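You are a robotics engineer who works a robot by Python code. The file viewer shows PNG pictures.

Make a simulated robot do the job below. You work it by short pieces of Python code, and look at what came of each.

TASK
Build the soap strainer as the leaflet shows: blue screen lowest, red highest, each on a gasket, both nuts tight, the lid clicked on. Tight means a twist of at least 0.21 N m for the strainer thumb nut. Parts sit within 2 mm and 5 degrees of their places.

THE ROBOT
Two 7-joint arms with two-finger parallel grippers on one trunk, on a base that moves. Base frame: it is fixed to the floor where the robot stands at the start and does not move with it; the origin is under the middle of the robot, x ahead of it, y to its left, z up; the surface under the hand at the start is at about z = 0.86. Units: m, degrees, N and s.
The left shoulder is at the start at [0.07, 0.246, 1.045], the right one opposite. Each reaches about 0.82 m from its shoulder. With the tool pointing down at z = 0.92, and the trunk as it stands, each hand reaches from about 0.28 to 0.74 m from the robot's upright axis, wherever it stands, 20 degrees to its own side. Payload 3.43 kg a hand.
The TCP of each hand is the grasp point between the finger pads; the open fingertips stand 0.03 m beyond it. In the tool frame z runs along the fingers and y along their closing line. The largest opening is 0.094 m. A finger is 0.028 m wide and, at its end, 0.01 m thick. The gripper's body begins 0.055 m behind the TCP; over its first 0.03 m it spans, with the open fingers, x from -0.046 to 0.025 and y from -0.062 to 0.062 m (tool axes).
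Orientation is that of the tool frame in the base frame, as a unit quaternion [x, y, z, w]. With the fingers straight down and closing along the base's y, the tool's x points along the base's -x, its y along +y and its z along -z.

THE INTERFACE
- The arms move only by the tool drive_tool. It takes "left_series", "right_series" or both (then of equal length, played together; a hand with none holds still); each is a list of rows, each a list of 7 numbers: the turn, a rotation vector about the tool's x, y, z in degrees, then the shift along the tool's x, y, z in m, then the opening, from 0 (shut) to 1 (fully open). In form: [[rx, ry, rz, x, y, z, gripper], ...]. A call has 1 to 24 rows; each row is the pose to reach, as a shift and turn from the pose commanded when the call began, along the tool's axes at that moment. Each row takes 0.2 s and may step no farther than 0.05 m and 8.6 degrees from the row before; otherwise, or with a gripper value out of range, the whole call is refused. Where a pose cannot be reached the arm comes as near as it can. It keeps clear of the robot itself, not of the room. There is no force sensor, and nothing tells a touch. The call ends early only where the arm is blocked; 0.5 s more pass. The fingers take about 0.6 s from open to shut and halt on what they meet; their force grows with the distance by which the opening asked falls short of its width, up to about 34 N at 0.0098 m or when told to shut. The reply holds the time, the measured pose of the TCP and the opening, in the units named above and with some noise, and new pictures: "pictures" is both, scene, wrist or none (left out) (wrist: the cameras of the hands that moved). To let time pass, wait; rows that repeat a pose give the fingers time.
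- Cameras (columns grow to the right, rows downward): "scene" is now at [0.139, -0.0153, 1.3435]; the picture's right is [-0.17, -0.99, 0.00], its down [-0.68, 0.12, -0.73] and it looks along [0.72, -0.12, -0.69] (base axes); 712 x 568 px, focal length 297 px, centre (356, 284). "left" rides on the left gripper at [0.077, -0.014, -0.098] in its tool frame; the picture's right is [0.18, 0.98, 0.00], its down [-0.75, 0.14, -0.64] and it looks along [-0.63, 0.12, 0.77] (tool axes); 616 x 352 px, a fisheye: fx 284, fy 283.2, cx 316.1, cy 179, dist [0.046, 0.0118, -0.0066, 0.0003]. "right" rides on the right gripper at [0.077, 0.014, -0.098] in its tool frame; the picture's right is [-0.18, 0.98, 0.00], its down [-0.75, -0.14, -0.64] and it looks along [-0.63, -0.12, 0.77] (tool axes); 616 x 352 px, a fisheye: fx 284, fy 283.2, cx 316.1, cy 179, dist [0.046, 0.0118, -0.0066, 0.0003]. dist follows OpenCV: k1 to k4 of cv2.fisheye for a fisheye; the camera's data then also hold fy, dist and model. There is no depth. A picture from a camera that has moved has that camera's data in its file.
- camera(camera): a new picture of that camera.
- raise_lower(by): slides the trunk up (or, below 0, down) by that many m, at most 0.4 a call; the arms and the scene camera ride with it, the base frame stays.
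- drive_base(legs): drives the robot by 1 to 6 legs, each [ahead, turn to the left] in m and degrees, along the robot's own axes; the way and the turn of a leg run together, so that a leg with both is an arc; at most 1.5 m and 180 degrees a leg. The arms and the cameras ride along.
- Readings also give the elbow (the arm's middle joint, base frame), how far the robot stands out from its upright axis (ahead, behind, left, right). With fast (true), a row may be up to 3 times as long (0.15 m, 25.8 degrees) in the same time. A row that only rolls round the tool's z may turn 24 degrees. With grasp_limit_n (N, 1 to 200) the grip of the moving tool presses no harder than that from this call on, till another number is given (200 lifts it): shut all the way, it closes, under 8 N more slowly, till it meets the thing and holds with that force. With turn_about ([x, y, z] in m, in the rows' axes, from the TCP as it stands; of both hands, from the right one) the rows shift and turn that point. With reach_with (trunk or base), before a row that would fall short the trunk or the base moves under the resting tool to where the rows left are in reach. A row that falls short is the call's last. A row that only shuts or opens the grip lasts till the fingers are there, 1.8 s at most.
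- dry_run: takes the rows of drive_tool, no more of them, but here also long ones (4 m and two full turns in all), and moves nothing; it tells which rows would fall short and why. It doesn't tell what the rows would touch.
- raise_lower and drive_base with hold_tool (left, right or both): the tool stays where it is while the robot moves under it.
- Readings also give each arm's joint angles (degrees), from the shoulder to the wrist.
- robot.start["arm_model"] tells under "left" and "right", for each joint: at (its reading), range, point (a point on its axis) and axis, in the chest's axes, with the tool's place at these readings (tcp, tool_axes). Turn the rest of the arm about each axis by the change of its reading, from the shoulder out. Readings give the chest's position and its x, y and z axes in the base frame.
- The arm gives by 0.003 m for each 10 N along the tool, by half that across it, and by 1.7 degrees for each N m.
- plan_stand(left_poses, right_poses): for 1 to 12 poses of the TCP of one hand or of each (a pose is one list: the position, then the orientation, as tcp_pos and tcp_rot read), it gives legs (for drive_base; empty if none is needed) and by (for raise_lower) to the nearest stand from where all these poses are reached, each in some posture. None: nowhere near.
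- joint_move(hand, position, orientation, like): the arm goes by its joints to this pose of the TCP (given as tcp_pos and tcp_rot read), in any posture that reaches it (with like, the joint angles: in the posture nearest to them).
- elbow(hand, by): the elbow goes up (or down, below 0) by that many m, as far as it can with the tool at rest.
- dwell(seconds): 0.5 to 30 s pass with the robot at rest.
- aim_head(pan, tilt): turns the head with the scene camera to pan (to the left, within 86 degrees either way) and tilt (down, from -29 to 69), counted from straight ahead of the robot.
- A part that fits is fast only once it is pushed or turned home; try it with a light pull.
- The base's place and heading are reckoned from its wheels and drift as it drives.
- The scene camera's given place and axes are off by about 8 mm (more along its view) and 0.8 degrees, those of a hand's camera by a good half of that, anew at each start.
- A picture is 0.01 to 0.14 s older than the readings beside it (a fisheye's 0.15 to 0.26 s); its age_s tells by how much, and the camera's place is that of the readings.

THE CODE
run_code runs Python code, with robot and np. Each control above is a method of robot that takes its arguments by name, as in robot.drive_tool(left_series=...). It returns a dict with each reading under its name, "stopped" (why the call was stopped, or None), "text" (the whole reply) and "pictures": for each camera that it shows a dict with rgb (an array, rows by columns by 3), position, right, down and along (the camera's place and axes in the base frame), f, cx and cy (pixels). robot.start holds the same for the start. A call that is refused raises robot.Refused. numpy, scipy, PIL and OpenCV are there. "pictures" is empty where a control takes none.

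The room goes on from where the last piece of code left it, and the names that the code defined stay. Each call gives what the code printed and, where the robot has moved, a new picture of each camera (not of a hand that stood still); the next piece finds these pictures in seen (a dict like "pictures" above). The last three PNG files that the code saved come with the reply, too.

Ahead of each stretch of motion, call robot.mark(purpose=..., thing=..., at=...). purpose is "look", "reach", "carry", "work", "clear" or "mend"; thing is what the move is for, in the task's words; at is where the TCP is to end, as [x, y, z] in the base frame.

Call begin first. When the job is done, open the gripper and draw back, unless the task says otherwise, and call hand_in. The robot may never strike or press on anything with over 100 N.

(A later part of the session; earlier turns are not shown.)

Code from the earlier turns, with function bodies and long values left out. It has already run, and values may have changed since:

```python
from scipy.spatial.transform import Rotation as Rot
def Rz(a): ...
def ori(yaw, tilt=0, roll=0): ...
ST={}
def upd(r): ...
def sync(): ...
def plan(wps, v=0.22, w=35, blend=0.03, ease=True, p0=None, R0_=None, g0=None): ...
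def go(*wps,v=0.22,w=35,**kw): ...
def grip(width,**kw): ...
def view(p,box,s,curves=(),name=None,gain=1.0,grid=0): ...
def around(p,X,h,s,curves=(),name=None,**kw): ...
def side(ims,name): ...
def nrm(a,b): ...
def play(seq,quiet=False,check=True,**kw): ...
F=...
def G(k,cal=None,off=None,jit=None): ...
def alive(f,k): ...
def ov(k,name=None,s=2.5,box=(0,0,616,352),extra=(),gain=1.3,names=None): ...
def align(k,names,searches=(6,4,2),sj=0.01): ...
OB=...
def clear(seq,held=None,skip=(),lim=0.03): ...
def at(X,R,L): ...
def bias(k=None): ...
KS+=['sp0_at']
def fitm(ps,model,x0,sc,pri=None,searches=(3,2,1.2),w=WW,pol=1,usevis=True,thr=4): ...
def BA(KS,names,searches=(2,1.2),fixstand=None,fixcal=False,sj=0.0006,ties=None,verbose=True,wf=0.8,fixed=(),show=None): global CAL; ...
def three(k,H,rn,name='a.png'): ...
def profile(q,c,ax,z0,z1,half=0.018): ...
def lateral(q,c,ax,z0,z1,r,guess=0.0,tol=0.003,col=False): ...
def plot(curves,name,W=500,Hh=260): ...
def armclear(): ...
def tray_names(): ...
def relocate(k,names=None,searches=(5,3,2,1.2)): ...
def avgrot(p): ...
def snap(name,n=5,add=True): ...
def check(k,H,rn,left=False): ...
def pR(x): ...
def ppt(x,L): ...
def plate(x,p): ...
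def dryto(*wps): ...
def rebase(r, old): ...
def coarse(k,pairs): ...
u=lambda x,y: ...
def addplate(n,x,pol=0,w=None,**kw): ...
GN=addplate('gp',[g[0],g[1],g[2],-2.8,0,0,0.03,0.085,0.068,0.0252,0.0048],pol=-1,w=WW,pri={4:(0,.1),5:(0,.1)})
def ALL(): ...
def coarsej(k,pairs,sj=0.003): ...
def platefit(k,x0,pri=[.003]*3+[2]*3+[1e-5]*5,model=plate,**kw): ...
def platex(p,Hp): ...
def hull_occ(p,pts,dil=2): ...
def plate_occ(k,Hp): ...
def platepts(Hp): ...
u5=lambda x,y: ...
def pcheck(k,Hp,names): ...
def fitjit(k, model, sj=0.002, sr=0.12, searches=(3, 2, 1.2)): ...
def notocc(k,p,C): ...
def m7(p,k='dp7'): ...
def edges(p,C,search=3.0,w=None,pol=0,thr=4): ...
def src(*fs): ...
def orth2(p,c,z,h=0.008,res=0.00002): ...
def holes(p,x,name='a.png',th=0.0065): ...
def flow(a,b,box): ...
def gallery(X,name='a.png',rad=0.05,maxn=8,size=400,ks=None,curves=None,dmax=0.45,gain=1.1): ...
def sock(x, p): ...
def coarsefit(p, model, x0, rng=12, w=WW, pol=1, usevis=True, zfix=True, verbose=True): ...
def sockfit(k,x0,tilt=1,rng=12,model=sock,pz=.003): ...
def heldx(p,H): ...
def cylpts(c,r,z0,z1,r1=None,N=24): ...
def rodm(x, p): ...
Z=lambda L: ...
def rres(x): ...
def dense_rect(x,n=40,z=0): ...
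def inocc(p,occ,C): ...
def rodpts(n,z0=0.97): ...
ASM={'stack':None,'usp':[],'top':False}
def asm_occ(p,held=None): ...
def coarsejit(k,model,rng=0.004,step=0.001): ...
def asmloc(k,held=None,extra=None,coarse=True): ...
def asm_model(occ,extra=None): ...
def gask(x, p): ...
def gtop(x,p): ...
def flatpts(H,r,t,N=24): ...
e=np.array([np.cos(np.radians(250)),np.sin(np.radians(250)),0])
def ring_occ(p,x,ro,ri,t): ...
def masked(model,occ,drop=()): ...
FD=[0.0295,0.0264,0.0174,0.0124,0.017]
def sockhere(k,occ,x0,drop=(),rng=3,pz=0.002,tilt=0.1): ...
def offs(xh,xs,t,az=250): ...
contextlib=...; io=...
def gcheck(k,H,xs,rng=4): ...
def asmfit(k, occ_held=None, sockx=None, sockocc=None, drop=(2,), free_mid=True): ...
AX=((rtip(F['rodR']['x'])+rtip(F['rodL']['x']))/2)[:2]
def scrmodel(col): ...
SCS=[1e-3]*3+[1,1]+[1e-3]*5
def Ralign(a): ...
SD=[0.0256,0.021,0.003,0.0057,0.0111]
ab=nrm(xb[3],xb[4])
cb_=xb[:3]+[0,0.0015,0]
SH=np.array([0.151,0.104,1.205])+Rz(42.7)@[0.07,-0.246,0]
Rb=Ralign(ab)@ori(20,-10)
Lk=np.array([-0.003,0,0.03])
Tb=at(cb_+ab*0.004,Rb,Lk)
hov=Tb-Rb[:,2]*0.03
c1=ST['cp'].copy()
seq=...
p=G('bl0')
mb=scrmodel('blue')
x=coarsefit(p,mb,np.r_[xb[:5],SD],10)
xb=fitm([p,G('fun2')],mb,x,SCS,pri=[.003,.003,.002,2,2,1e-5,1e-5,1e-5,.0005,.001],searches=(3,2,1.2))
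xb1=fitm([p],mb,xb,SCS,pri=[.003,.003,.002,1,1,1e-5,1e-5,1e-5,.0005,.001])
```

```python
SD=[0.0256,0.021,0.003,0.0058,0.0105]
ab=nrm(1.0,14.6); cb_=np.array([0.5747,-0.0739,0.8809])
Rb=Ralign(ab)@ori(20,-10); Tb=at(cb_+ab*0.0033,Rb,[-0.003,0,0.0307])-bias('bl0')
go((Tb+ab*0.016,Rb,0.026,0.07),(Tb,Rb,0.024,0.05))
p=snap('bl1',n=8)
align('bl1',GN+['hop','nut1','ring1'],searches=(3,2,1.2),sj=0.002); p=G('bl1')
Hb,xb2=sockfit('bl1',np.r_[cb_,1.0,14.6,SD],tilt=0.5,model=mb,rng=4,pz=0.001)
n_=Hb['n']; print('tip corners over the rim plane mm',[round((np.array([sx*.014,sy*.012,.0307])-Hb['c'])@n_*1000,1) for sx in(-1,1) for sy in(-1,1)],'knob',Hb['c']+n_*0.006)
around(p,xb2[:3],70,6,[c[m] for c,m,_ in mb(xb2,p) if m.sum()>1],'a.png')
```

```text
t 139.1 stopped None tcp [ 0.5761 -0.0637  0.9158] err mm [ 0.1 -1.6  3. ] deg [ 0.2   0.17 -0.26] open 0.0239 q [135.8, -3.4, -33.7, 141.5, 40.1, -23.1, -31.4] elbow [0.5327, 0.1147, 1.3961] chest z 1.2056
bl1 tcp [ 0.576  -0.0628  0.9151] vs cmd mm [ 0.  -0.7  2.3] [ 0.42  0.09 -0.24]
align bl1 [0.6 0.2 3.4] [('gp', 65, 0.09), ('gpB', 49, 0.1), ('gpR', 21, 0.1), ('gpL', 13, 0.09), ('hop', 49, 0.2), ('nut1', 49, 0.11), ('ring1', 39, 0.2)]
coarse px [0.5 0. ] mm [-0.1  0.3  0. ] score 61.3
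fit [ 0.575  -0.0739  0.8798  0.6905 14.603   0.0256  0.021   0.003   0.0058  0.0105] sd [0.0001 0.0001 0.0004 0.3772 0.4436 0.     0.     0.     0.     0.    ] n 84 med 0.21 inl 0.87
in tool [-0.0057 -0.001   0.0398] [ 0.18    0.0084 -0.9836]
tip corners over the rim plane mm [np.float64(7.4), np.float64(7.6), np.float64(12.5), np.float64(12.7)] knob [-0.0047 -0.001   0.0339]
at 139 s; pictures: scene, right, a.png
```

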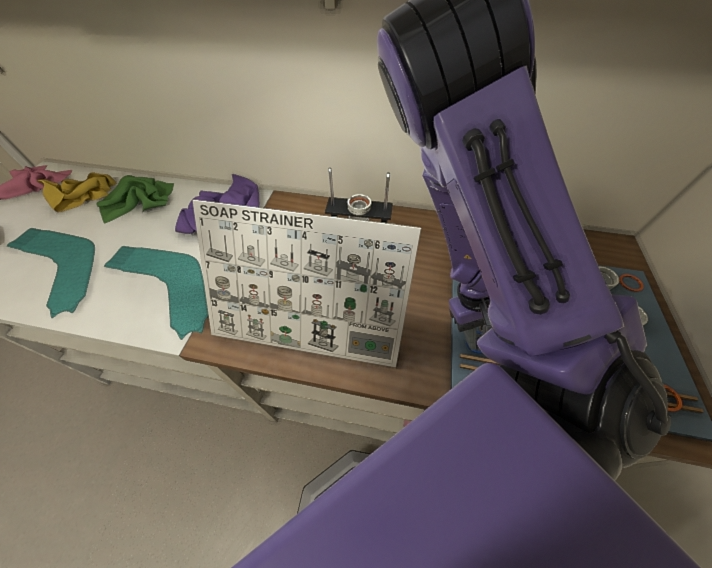

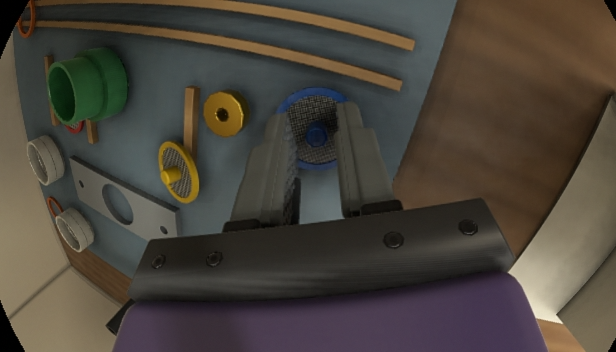

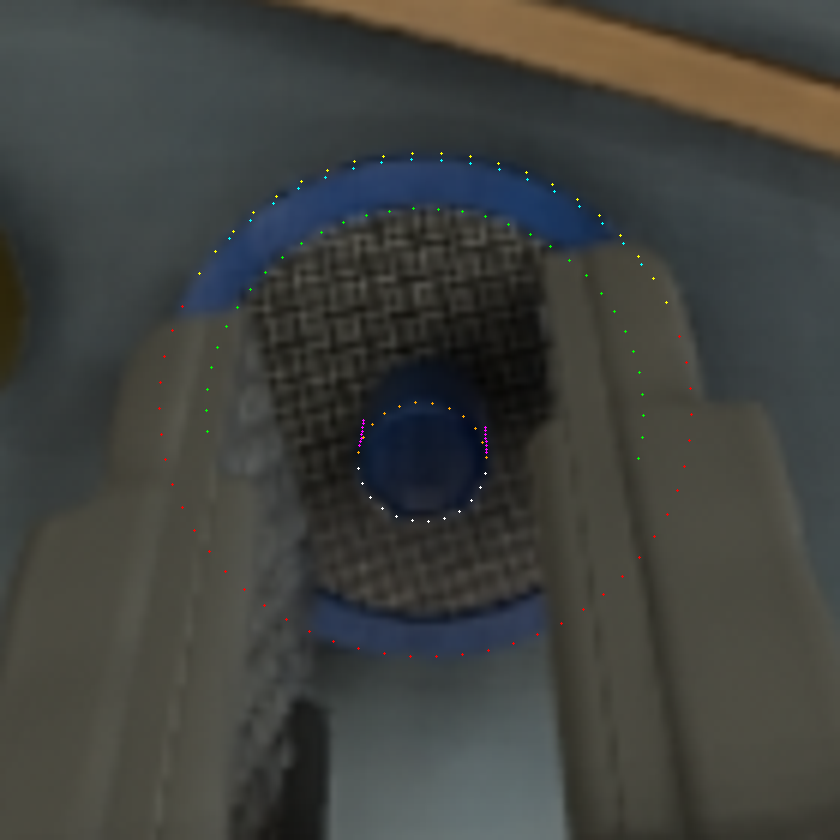

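```python
c1=ST['cp'].copy(); T=c1-ab*0.004+ST['cR']@[-0.0005,-0.0007,0]
play([(T,ST['cR'],0.021/0.094),(T,ST['cR'],0.018/0.094)])
p=snap('bl2',n=8)
align('bl2',GN+['hop','nut1','ring1'],searches=(3,2,1.2),sj=0.002); p=G('bl2')
Hb,xb2=sockfit('bl2',np.r_[cb_,1.0,14.6,SD],tilt=0.5,model=mb,rng=4,pz=0.001)
def corners(H): 
    n_=H['n']; print('tip corners over the rim plane mm',[round(float((np.array([sx*.014,sy*.008,.0307])-H['c'])@n_*1000),1) for sx in(-1,1) for sy in(-1,1)],'knob',H['c']+n_*0.006)
corners(Hb)
```

```text
t 139.7 stopped None tcp [ 0.5766 -0.0644  0.9127] err mm [-0.1 -0.8  3.7] deg [ 0.22  0.06 -0.25] open 0.0197 q [135.2, -2.8, -33.6, 141.2, 40.0, -22.3, -31.7] elbow [0.5358, 0.1148, 1.3933] chest z 1.2065
bl2 tcp [ 0.5762 -0.0632  0.9123] vs cmd mm [-0.4  0.5  3.3] [ 0.33  0.01 -0.18]
align bl2 [ 0.  -0.8 -0. ] [('gp', 62, 0.1), ('gpB', 49, 0.1), ('gpR', 21, 0.1), ('hop', 49, 0.19), ('nut1', 49, 0.2), ('ring1', 37, 0.2)]
coarse px [0.5 0. ] mm [-0.1  0.3  0. ] score 50.9
fit [ 0.575  -0.0738  0.88    1.0809 14.6128  0.0256  0.021   0.003   0.0058  0.0105] sd [0.0002 0.0001 0.0004 0.413  0.4659 0.     0.     0.     0.     0.    ] n 70 med 0.28 inl 0.81
in tool [-0.0047 -0.0013  0.0334] [ 0.1725  0.0055 -0.985 ]
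tip corners over the rim plane mm [1.0, 1.1, 5.8, 5.9] knob [-0.0037 -0.0013  0.0275]
at 140 s; pictures: scene, right
```

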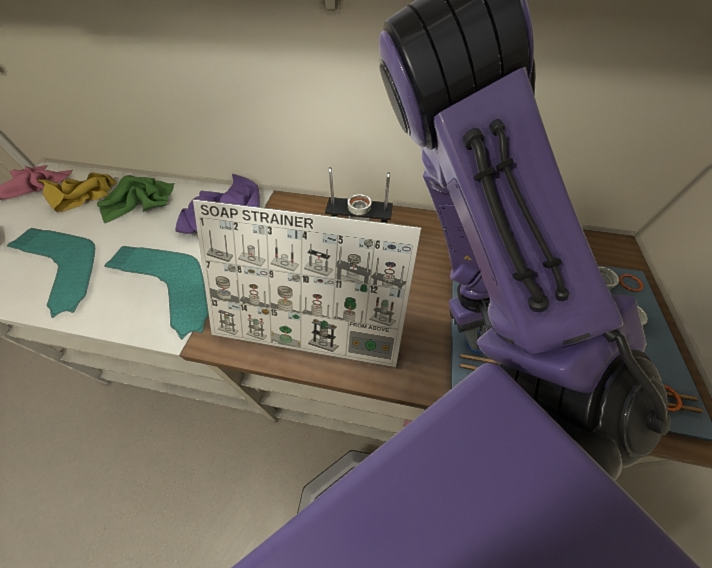

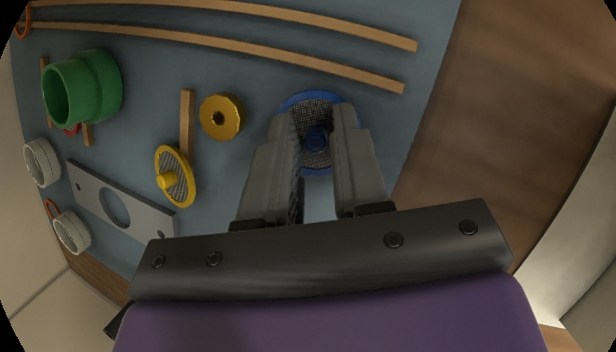

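```python
r=robot.camera(camera='right'); print({k:v for k,v in r['pictures']['right'].items() if k in('age_s','t')}, r.get('t'), r.keys())
grip(0.0,grasp_limit_n=15)
p=snap('bl3',n=8); KS.remove('bl3')
r=robot.camera(camera='right'); print({k:v for k,v in r['pictures']['right'].items() if k in('age_s','t')})
align('bl3',GN+['hop','nut1','ring1'],searches=(3,2,1.2),sj=0.002); p=G('bl3'); print(p['tp'],G('bl2')['tp'],G('bl1')['tp'])
Hb,xb3=sockfit('bl3',xb2,tilt=2,model=mb,rng=4,pz=0.001); corners(Hb)
around(p,xb3[:3],70,6,[c[m] for c,m,_ in mb(xb3,p) if m.sum()>1],'a.png',gain=1.5)
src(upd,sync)
```

```text
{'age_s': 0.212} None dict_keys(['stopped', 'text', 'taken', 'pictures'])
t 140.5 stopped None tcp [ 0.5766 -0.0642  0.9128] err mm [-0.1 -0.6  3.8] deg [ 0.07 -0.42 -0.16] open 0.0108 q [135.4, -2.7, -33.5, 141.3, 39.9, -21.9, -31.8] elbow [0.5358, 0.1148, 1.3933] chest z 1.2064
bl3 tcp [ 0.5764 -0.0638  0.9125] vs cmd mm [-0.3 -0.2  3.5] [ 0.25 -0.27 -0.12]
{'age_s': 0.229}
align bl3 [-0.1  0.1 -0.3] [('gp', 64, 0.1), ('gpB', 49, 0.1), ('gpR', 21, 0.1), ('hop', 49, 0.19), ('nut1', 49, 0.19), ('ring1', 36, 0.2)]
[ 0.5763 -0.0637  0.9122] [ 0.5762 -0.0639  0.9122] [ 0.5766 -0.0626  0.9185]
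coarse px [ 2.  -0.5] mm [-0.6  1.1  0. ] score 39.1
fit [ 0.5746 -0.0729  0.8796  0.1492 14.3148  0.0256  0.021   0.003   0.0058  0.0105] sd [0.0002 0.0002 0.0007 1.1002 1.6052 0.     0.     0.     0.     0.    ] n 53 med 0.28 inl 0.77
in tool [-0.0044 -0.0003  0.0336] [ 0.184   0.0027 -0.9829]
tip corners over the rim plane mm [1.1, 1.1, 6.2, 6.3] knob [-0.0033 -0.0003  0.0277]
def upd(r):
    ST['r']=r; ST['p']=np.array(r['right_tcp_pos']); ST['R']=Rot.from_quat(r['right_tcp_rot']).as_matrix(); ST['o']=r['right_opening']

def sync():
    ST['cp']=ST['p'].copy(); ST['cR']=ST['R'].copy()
at 141 s; pictures: scene, right, a.png
```

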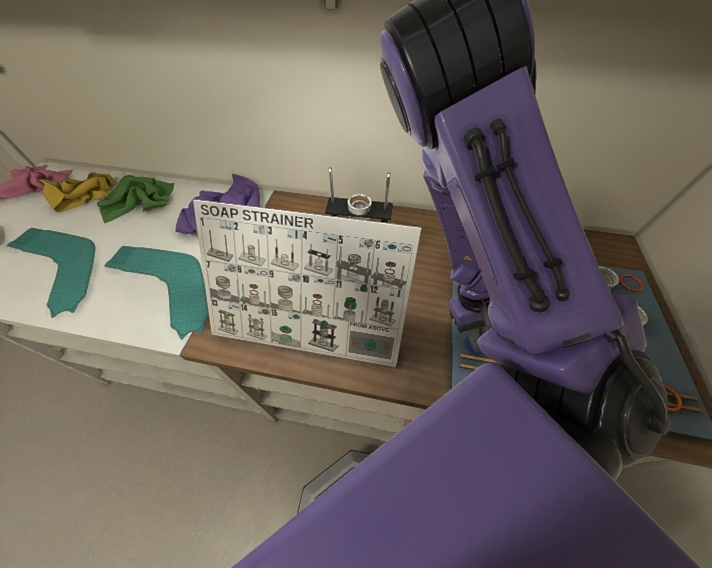

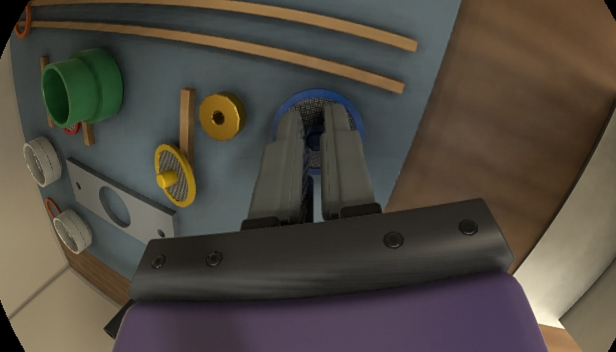

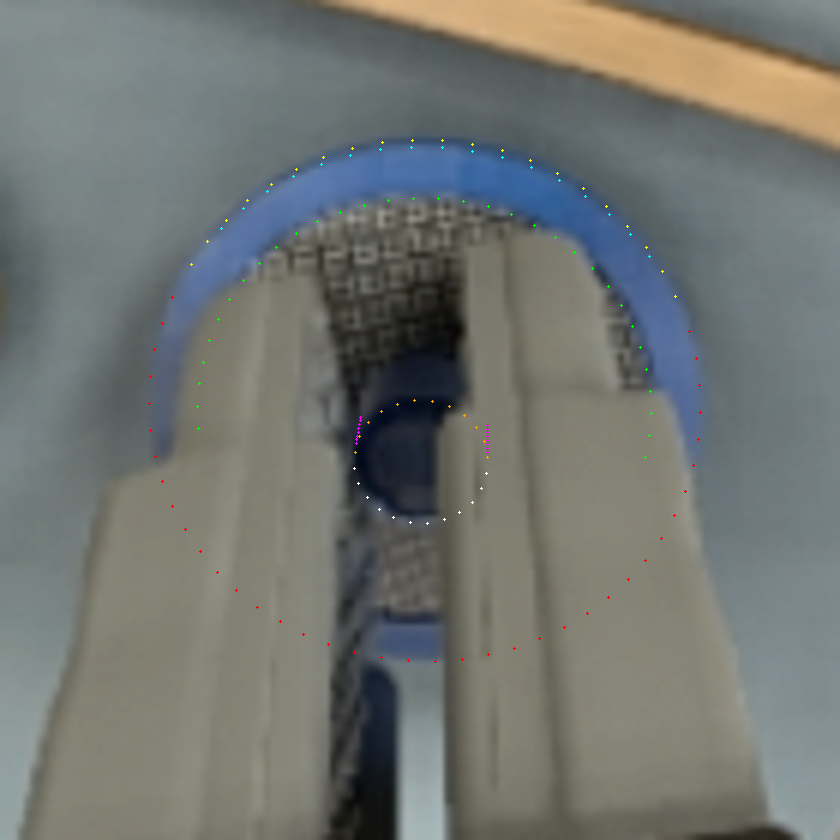

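```python
F['blue']['t1']='bl2'; OB.pop('blue')
Hb={'c':np.array([-0.0045,-0.0002,0.0335]),'n':np.array([0.175,0.0,-0.9846]),'dim':np.array(SD)}
HELD=flatpts(Hb,0.0256,0.003)
Rp=ori(70,-3.5); BIA=np.array([0.0008,-0.0025,0.0012])
hov=at(ASM['stack']+[0,0,0.003+0.011]-0.002*e,Rp,Hb['c'])-BIA
c1=ST['cp'].copy()
seq=plan([(c1+[0.006,0.002,0.028],None,None,0.08),(c1+[0.05,0.0,0.08],None,None,0.18),([0.745,-0.05,1.085],Ralign(ab*[1,.5,1])@ori(40,-6),None),([0.815,0.10,1.13],ori(60,-4),None),([0.85,0.195,1.13],Rp,None),([hov[0],hov[1],1.11],None,None,0.18),(hov+[0,0,0.025],None,None,0.15),(hov,None,None,0.1)])
clear(seq,held=HELD,skip=('mat',))
def clear2(p0,R0,wps,**kw):
    sv=(ST['cp'],ST['cR']); ST['cp'],ST['cR']=np.array(p0,float),R0
    try: return clear(plan(wps),**kw)
    finally: ST['cp'],ST['cR']=sv
clear2(hov,Rp,[(hov+[0,0,-0.018]+0.002*e,)],held=HELD,skip=('stack','mid'))
robot.mark(purpose='carry',thing='blue screen',at=(hov+[0,0,-0.017]).tolist())
play(seq)
p=snap('bl4',n=6); KS.remove('bl4')
upd(robot.dwell(seconds=0.5))
p=snap('bl5',n=8); KS.remove('bl5')
for k in('bl4','bl5'): p,m=asmloc(k,HELD)
view(p,(100,0,430,210),4.6,[C[k_] for C,k_,o in m(p) if k_.sum()>1],'a.png',gain=1.2)
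```

```text
rows 20 clearances mm [(7, 'stack', 'held', 19), (16, 'rodR', 'held', 14), (16, 'stack', 'fingers', 19), (21, 'nut1', 'held', 0), (26, 'mid', 'held', 19), (26, 'rodR', 'fingers', 14), (29, 'leaflet', 'wrist', 1), (29, 'rodL', 'body', 19)]
rows 3 clearances mm [(15, 'rodL', 'body', 2)]
t 144.9 stopped None tcp [0.8706 0.2271 1.0374] err mm [ 1.9 -2.   2.3] deg [ 0.05  0.03 -0.21] open 0.0107 q [122.5, 2.4, -23.6, 59.7, 40.6, -80.9, -26.7] elbow [0.5797, 0.1258, 1.3385] chest z 1.2064
bl4 tcp [0.8707 0.2274 1.0376] vs cmd mm [ 2.  -1.7  2.5] [ 0.18  0.09 -0.11]
bl5 tcp [0.8706 0.2273 1.0377] vs cmd mm [ 1.9 -1.8  2.7] [ 0.18  0.04 -0.11]
coarse jit mm [0. 0. 2.]
jit [ 0.0001  0.0002  0.002   0.1339  0.127  -0.1237] sd [0.0001 0.0001 0.0002 0.057  0.0677 0.0747] [(62, 0.1), (16, 0.2), (21, 0.16), (43, 0.62), (0, 0)]
true-cmd mm [ 2.  -1.6  4.5]
coarse jit mm [0. 0. 0.]
jit [ 0.0002 -0.0001 -0.001   0.1825  0.1489  0.018 ] sd [0.0001 0.0001 0.0002 0.0564 0.0672 0.073 ] [(60, 0.1), (16, 0.1), (22, 0.35), (42, 0.65), (0, 0)]
true-cmd mm [ 2.  -1.8  1.6]
at 145 s; pictures: scene, right, a.png
```

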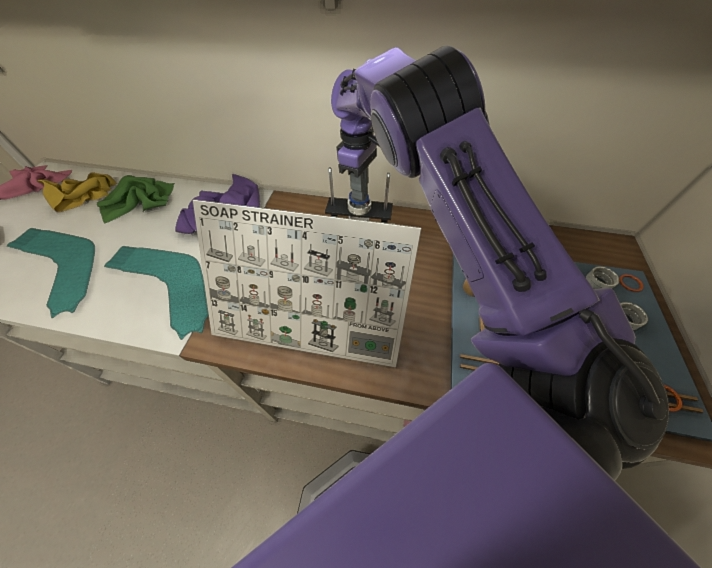

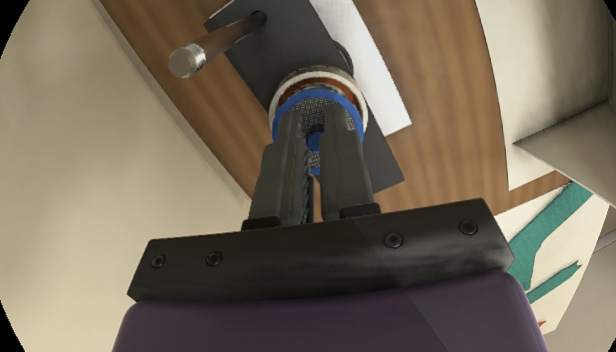

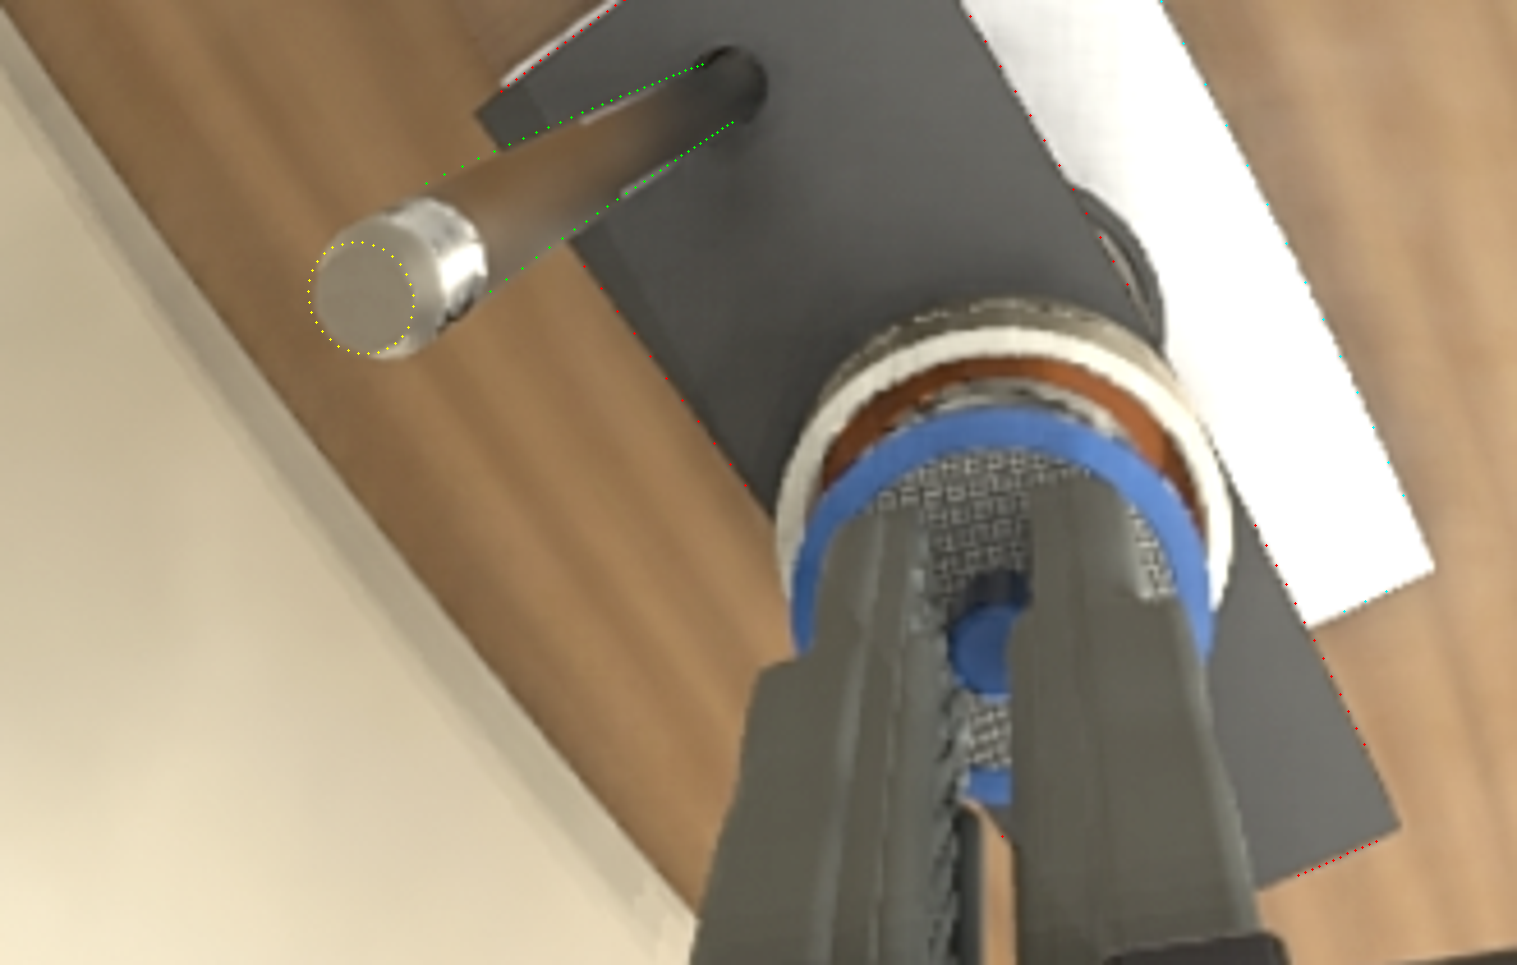

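```python
def look(k,n=8,add=False,wait=True):
    if wait: upd(robot.dwell(seconds=0.5))
    p=snap(k,n=n,add=add); return p
def hcheck(k,H,xs,model,t,ro=0.0256,ri=None,rng=3,tilt=1,az=250,drop=(2,),new=True,h=70,occfn=None,pzs=0.0005):
    if new: look(k)
    with contextlib.redirect_stdout(io.StringIO()):
        p,m=asmloc(k,HELD)
        H2,xg=sockfit(k,heldx(p,H),tilt=tilt,model=model,rng=2,pz=0.0007)
        occ=ring_occ(p,xg,ro,ri,t) if occfn is None else occfn(p,xg)
        xs2,mm=sockhere(k,occ,xs,rng=rng,pz=pzs,drop=drop)
    print('bias',(bias(k)*1000).round(1),'held',H2['c'],H2['n'],'socket',xs2[:3],'off axis',((xs2[:2]-AX)*1000).round(1))
    d=offs(xg,xs2,t,az)
    side([around(p,xs2[:3],h,420/h,[],gain=1.0),around(p,xs2[:3],h,420/h,[C[k_] for C,k_,o in mm(xs2,p)+model(xg,p) if k_.sum()>1],gain=1.0)],'a.png')
    return H2,xs2,d
Hb2,xs2,d=hcheck('bl5',Hb,np.r_[ASM['stack'],0,0,FD],mb,0.003,new=False)
```

```text
bias [ 2.  -1.8  1.6] held [-0.0042 -0.0002  0.0333] [ 0.1733  0.0077 -0.9848] socket [0.8701 0.2274 0.9884] off axis [-0.9 -1.9]
held bottom minus socket top mm: xyz [ 1.6  2.2 11.7] lead -2.6 side 0.7
at 145 s; pictures: a.png
```

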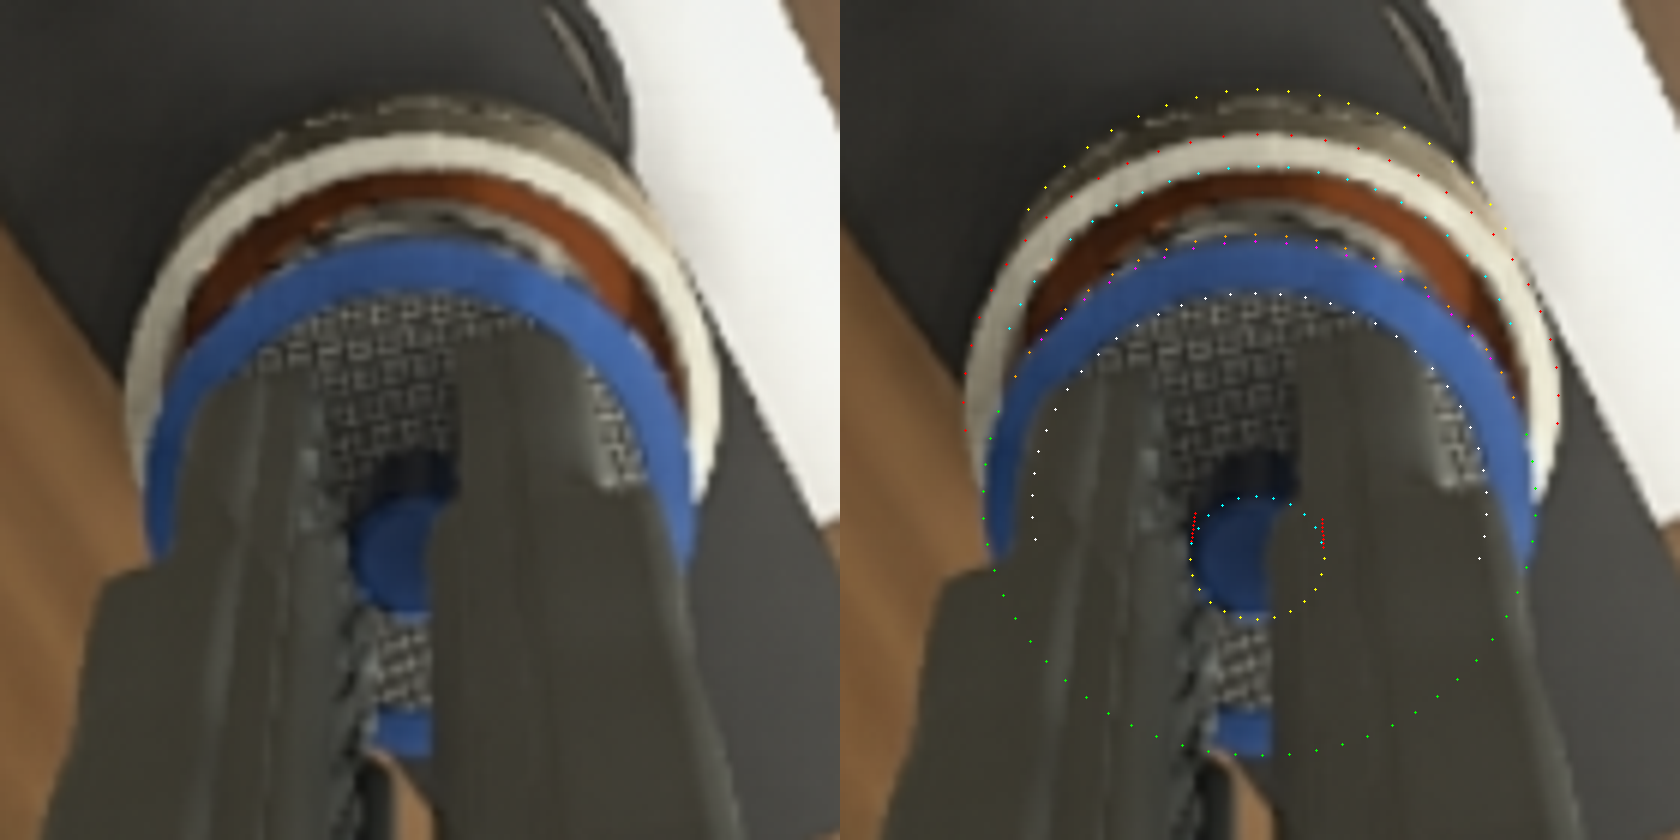

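```python
c1=ST['cp'].copy(); R1=ST['cR'].copy(); P0=c1+R1@Hb2['c']; dl=np.r_[-d[:2],0]
R2=ori(70,-6); back=np.r_[(AX-xs2[:2])*1.35,0]
def wp(P,R,H,v): return (P-R@H['c'],R,None,v)
go(wp(P0+dl-0.0007*e+[0,0,-0.0100],R1,Hb2,0.03),wp(P0+dl+0.0002*e+[0,0,-0.013],R1,Hb2,0.02),wp(P0+dl+[0,0,-0.0175],R2,Hb2,0.02),wp(P0+dl+back+[0,0,-0.0178],R2,Hb2,0.012),w=12)
Hb3,xs3,d=hcheck('bl6',Hb2,xs2+np.r_[back/1.35,np.zeros(7)],mb,0.003,rng=4)
```

```text
t 147.0 stopped None tcp [0.8688 0.2267 1.019 ] err mm [-0.  -4.   1.7] deg [-0.01 -0.01 -0.39] open 0.0107 q [119.2, 2.2, -23.5, 57.2, 39.9, -82.1, -24.7] elbow [0.5824, 0.1286, 1.3259] chest z 1.2064
bl6 tcp [0.8679 0.2277 1.0195] vs cmd mm [-0.9 -3.   2.2] [ 0.04  0.01 -0.2 ]
bias [ 0.8 -2.9  1.1] held [-0.0041 -0.0004  0.0332] [ 0.1691  0.0144 -0.9855] socket [0.87   0.2279 0.9884] off axis [-1.1 -1.4]
held bottom minus socket top mm: xyz [ 0.3  0.4 -6.5] lead -0.5 side 0.1
at 148 s; pictures: scene, right, a.png
```

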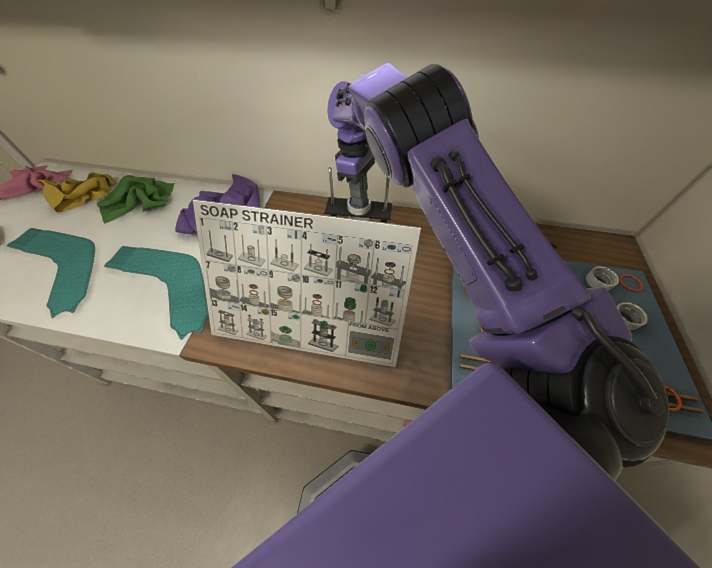

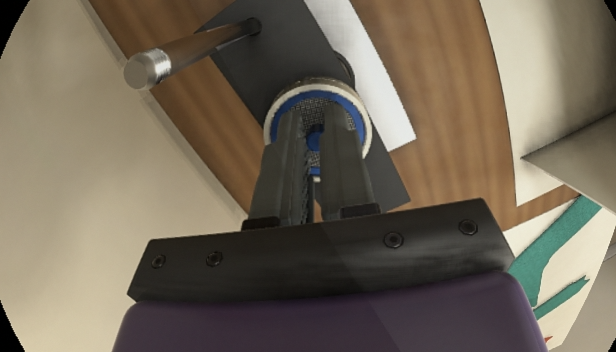

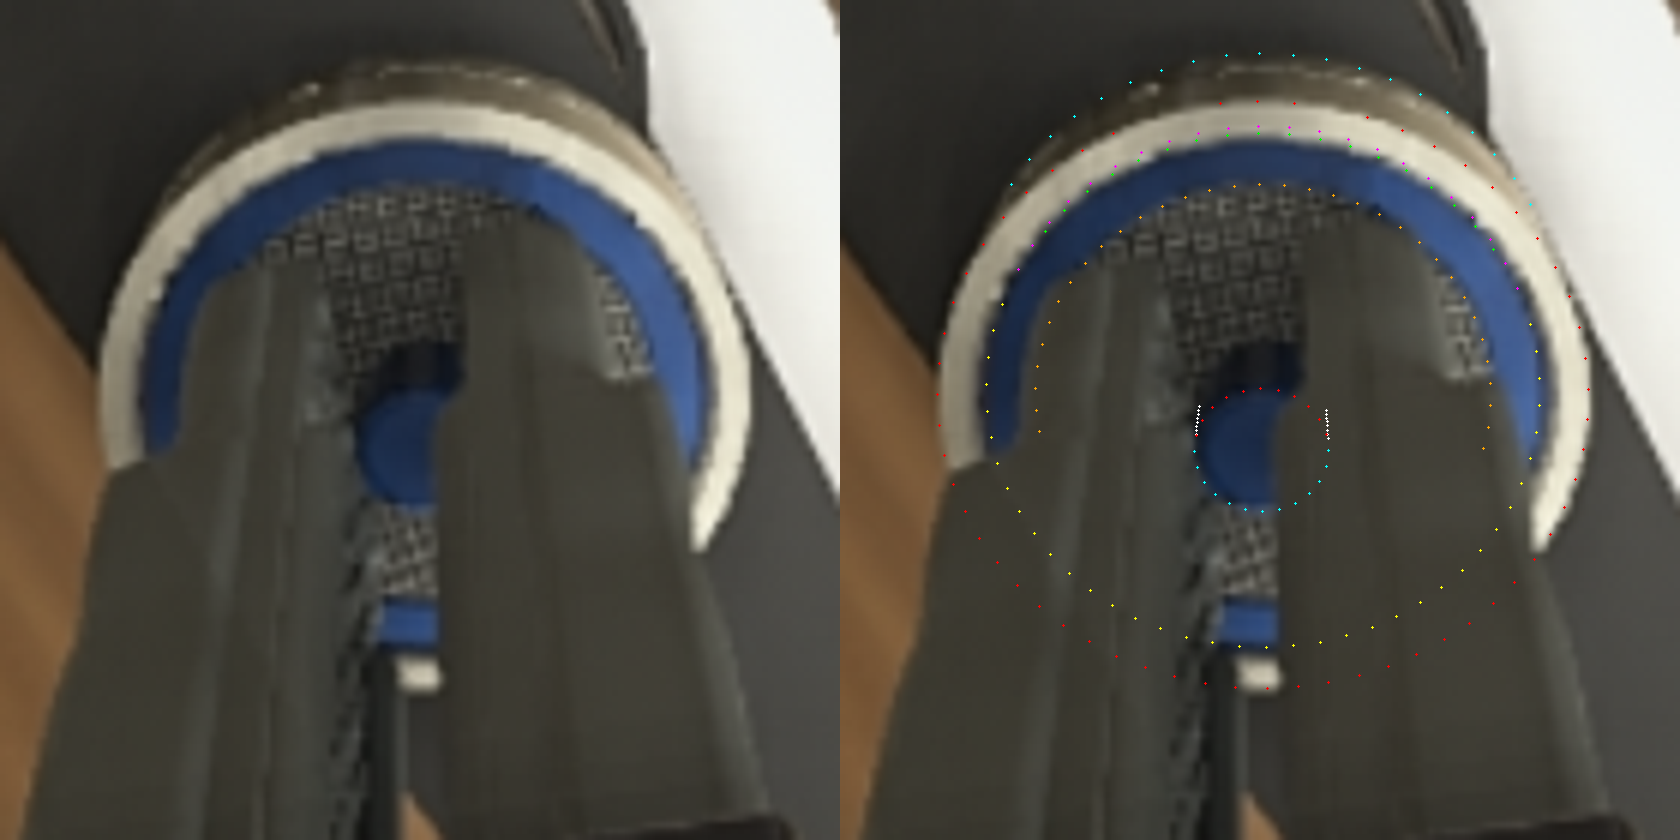

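```python
robot.mark(purpose='clear',thing='blue screen',at=[0.869,0.23,1.12])
grip(0.017)
p=look('bl7'); p,m=asmloc('bl7')
Hx,xb7=sockfit('bl7',np.r_[xs3[:2],0.9827,0,0,SD],tilt=2,model=masked(mb,np.zeros((352,616),bool),drop=(1,2)),rng=2,pz=0.002)
around(p,xb7[:3],70,6,[c[m] for c,m,_ in mb(xb7,p) if m.sum()>1],'b.png',gain=1.2)
print(gallery(F['ring2']['x'][:3]-[0,0,0.012],'a.png',rad=0.05,maxn=4),gallery(F['ring1']['x'][:3]-[0,0,0.012],'c.png',rad=0.05,maxn=4))
```

```text
t 148.4 stopped None tcp [0.8689 0.2277 1.0185] err mm [ 0.1 -3.   1.2] deg [-0.17  0.03 -0.23] open 0.0168 q [119.0, 2.2, -23.5, 57.1, 39.9, -82.1, -24.6] elbow [0.5834, 0.131, 1.3214] chest z 1.2064
bl7 tcp [0.8692 0.2283 1.0183] vs cmd mm [ 0.4 -2.4  0.9] [ 0.02  0.   -0.34]
coarse jit mm [ 1.  0. -1.]
jit [ 0.0008  0.0003 -0.0009  0.1896  0.1476  0.0079] sd [0.0001 0.0001 0.0003 0.057  0.071  0.0661] [(53, 0.09), (17, 0.18), (20, 0.46), (45, 0.48), (0, 0)]
true-cmd mm [ 1.2 -2.2 -0. ]
coarse px [0. 1.] mm [0.3 0.5 0. ] score 35.9
fit [ 0.8701  0.2277  0.9838 -0.4224 -0.5036  0.0256  0.021   0.003   0.0058  0.0105] sd [0.0003 0.0003 0.0007 1.5174 0.902  0.     0.     0.     0.     0.    ] n 34 med 0.2 inl 0.91
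in tool [-0.0027 -0.0005  0.0334] [ 0.113   0.0075 -0.9936]
[]
Traceback (most recent call last):
  File "code136", line 6, in <module>
    print(gallery(F['ring2']['x'][:3]-[0,0,0.012],'a.png',rad=0.05,maxn=4),gallery(F['ring1']['x'][:3]-[0,0,0.012],'c.png',rad=0.05,maxn=4))
          ~~~~~~~^^^^^^^^^^^^^^^^^^^^^^^^^^^^^^^^^^^^^^^^^^^^^^^^^^^^^^^^^
  File "code96", line 10, in gallery
    nc=min(4,len(ims)); o=Image.new('RGB',(size*nc,size*((len(ims)+nc-1)//nc)))
                                                         ~~~~~~~~~~~~~~~^^~~
ZeroDivisionError: integer division or modulo by zero
at 149 s; pictures: scene, right, b.png
```

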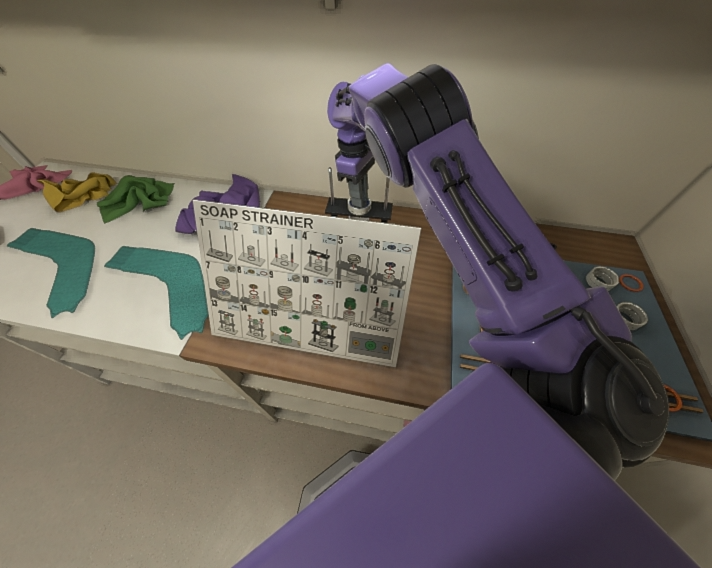

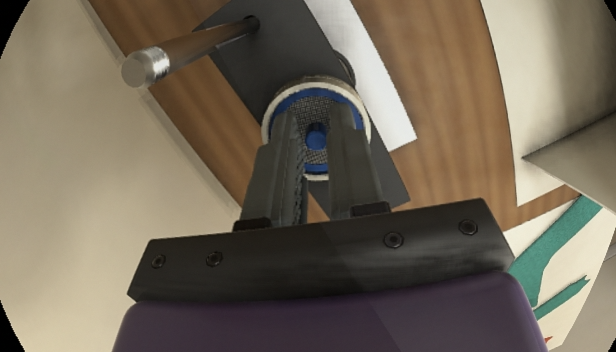

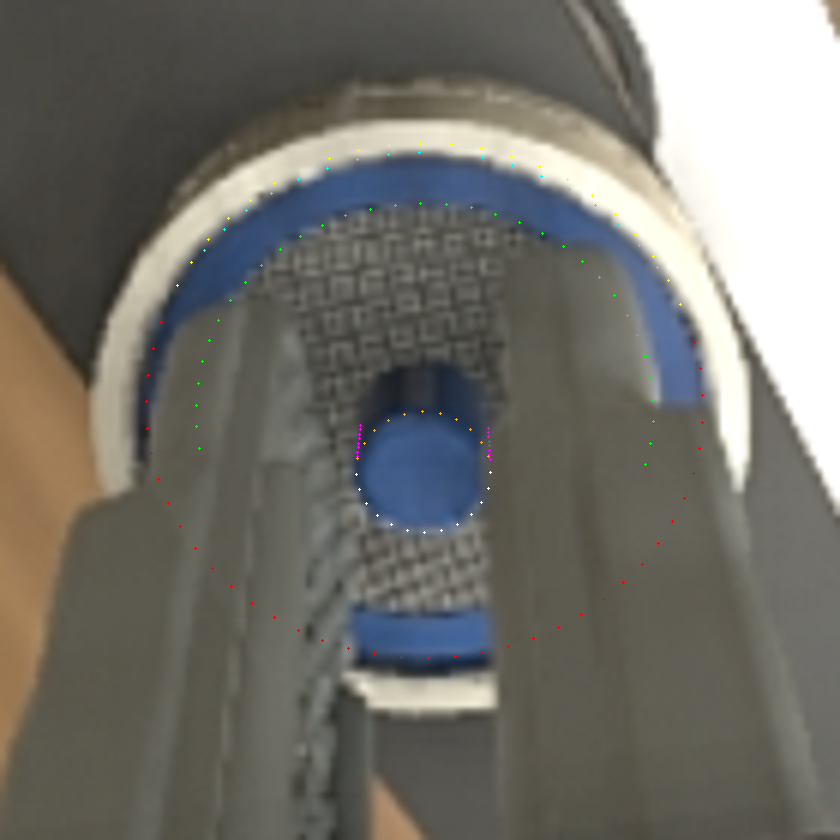

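```python
ASM['stack']=xs3[:3].copy(); ST['sz']=0.995
print(gallery(F['ring2']['x'][:3]-[0,0,0.012],'a.png',rad=0.05,maxn=4,dmax=0.7),gallery(F['ring1']['x'][:3]-[0,0,0.012],'b.png',rad=0.05,maxn=8,dmax=0.7),gallery(F['hop']['x'][:3]-[0,0,0.025],'c.png',rad=0.06,maxn=8,dmax=0.7))
```

```text
[('bl2', np.float64(0.458), 17), ('bl3', np.float64(0.458), 17), ('bl1', np.float64(0.46), 18), ('bl0', np.float64(0.468), 21)]
[('cup_at', np.float64(0.243), 45), ('cup_pre', np.float64(0.317), 53), ('cup_up2', np.float64(0.333), 65), ('cup_up', np.float64(0.333), 65), ('cup_up4', np.float64(0.336), 57), ('A0', np.float64(0.337), 57), ('cup_up3', np.float64(0.337), 57), ('bl2', np.float64(0.428), 19)]
[('cup_grip', np.float64(0.25), 40), ('cup_at', np.float64(0.251), 40), ('bl2', np.float64(0.261), 30), ('bl3', np.float64(0.261), 30), ('dp0', np.float64(0.263), 70), ('bl1', np.float64(0.265), 31), ('bl0', np.float64(0.281), 35), ('cup_up4', np.float64(0.289), 72)]
['bl2', 'bl3', 'bl1', 'bl0'] ['cup_at', 'cup_pre', 'cup_up2', 'cup_up', 'cup_up4', 'A0', 'cup_up3', 'bl2'] ['cup_grip', 'cup_at', 'bl2', 'bl3', 'dp0', 'bl1', 'bl0', 'cup_up4']
at 149 s; pictures: a.png, b.png, c.png
```

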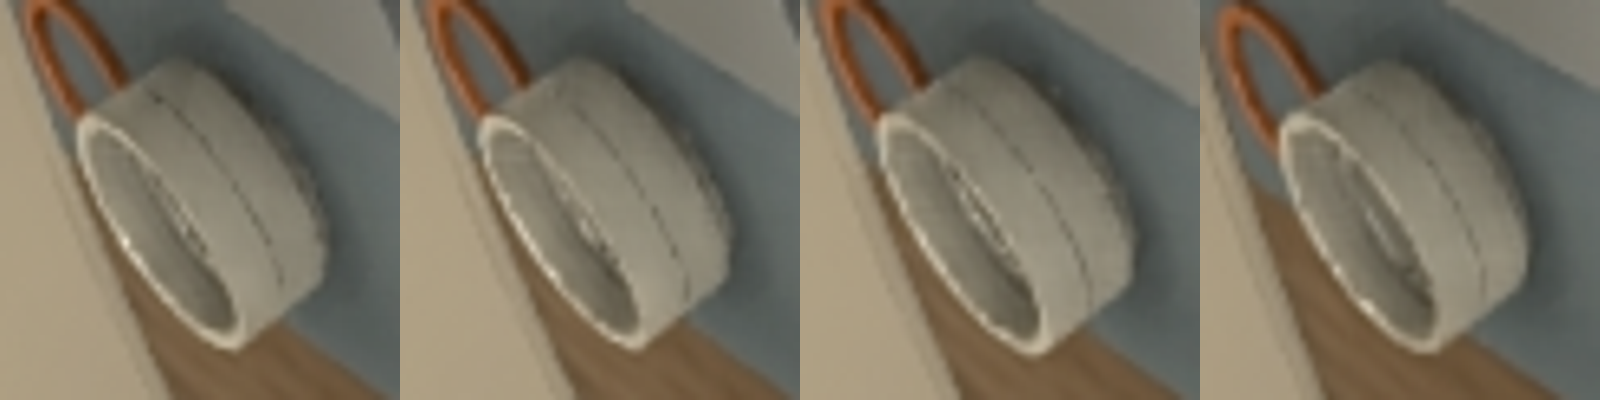

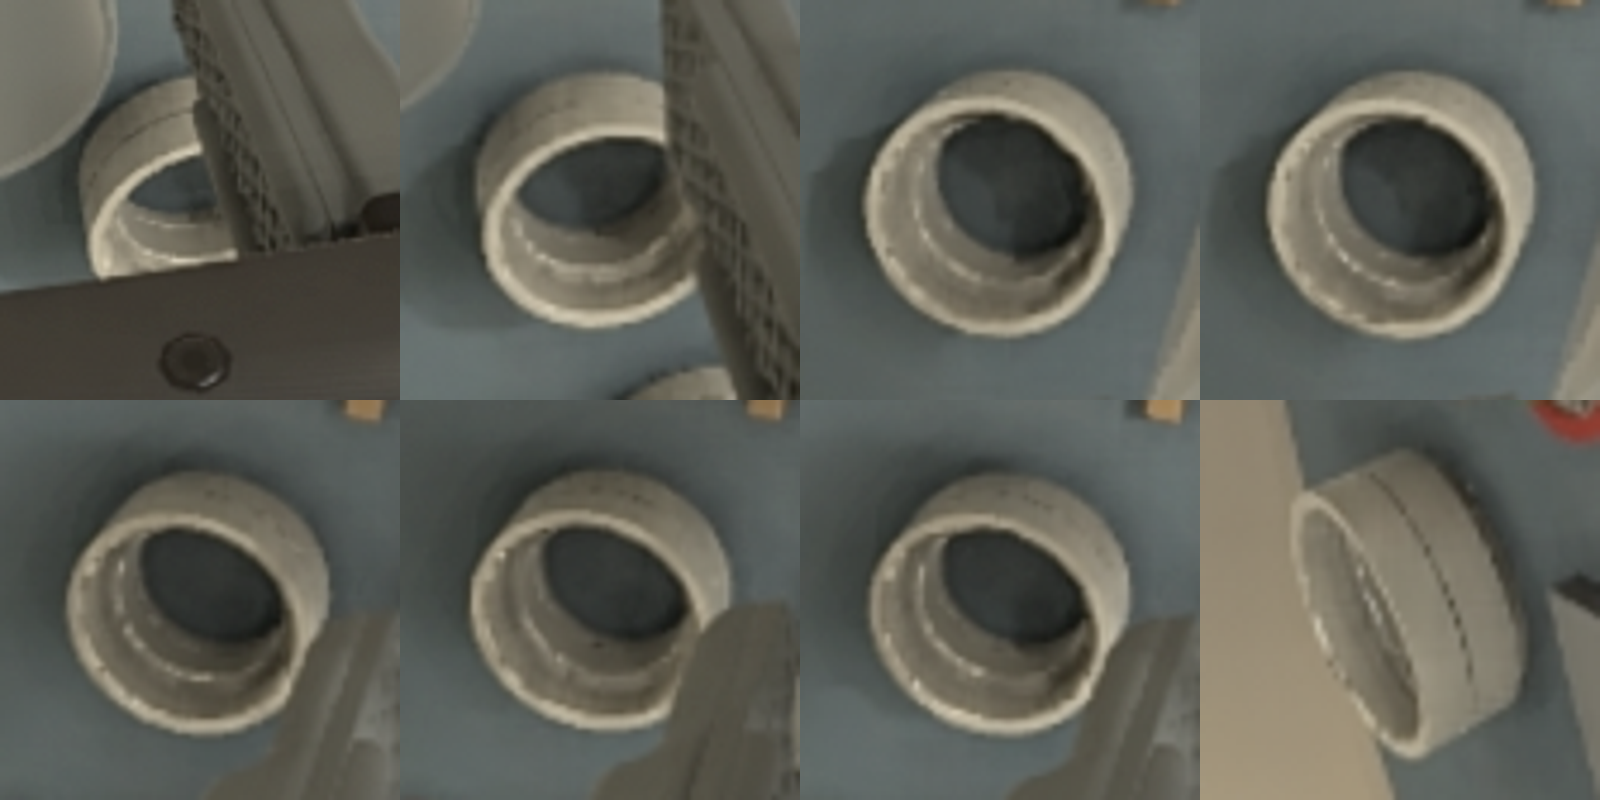

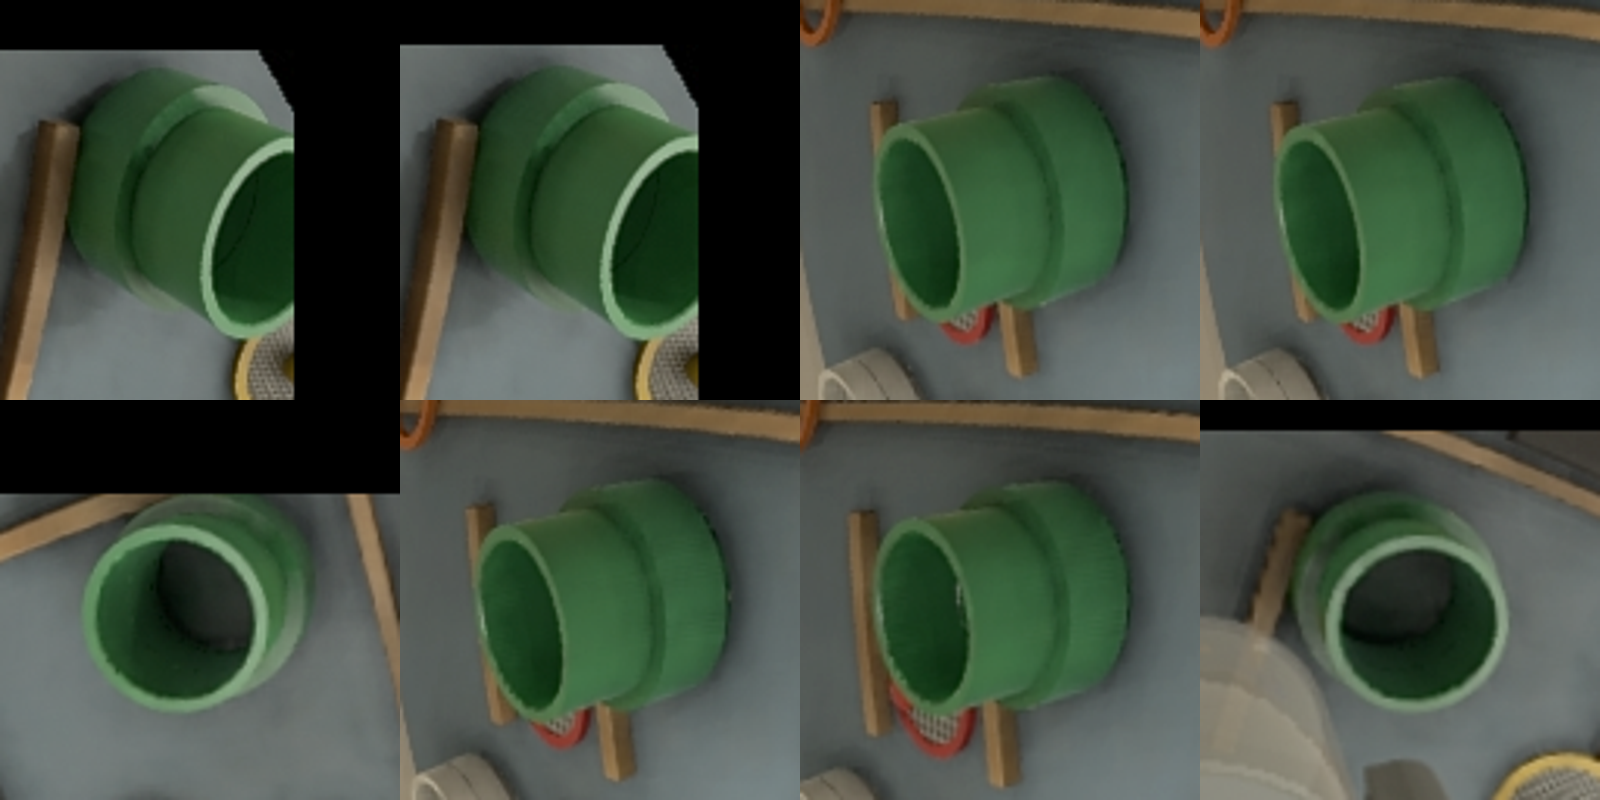

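```python
r2=F['ring2']['x'][:3].copy(); Rr=ori(70); BT=np.array([-0.002,-0.002,0.001])
Tr=r2+[0,0,0.017]; hov=Tr+[0,0,0.035]-BT
c1=ST['cp'].copy()
seq=plan([(c1+[0,0,0.02],None,0.017,0.1),([c1[0],c1[1],1.115],ori(70,-2),0.03),([0.84,0.10,1.13],Rr,0.05),([0.792,-0.31,1.04],Rr,0.078),(hov+[0,0,0.035],None,None,0.2),(hov,None,None,0.14)])
clear(seq,skip=('stack','mid'))
robot.mark(purpose='reach',thing='white ring',at=Tr.tolist())
play(seq)
p=look('r2a',add=True)
ov('r2a','a.png',2.5,names=[n for n in tray_names()+GN if alive(F[n],'r2a')])
```

```text
rows 21 clearances mm [(13, 'rodL', 'body', 0), (16, 'rodR', 'fingers', 4), (25, 'ring2', 'fingers', 20)]
t 153.4 stopped None tcp [ 0.7858 -0.3886  0.9513] err mm [-1.1 -1.8  1. ] deg [ 0.41  0.01 -0.62] open 0.078 q [151.3, 56.9, -75.1, 68.4, 37.2, -62.6, -103.9] elbow [0.6022, -0.1742, 1.3222] chest z 1.2065
r2a tcp [ 0.7853 -0.3876  0.9513] vs cmd mm [-1.6 -0.8  1. ] [ 0.41  0.   -0.49]
at 154 s; pictures: scene, right, a.png
```

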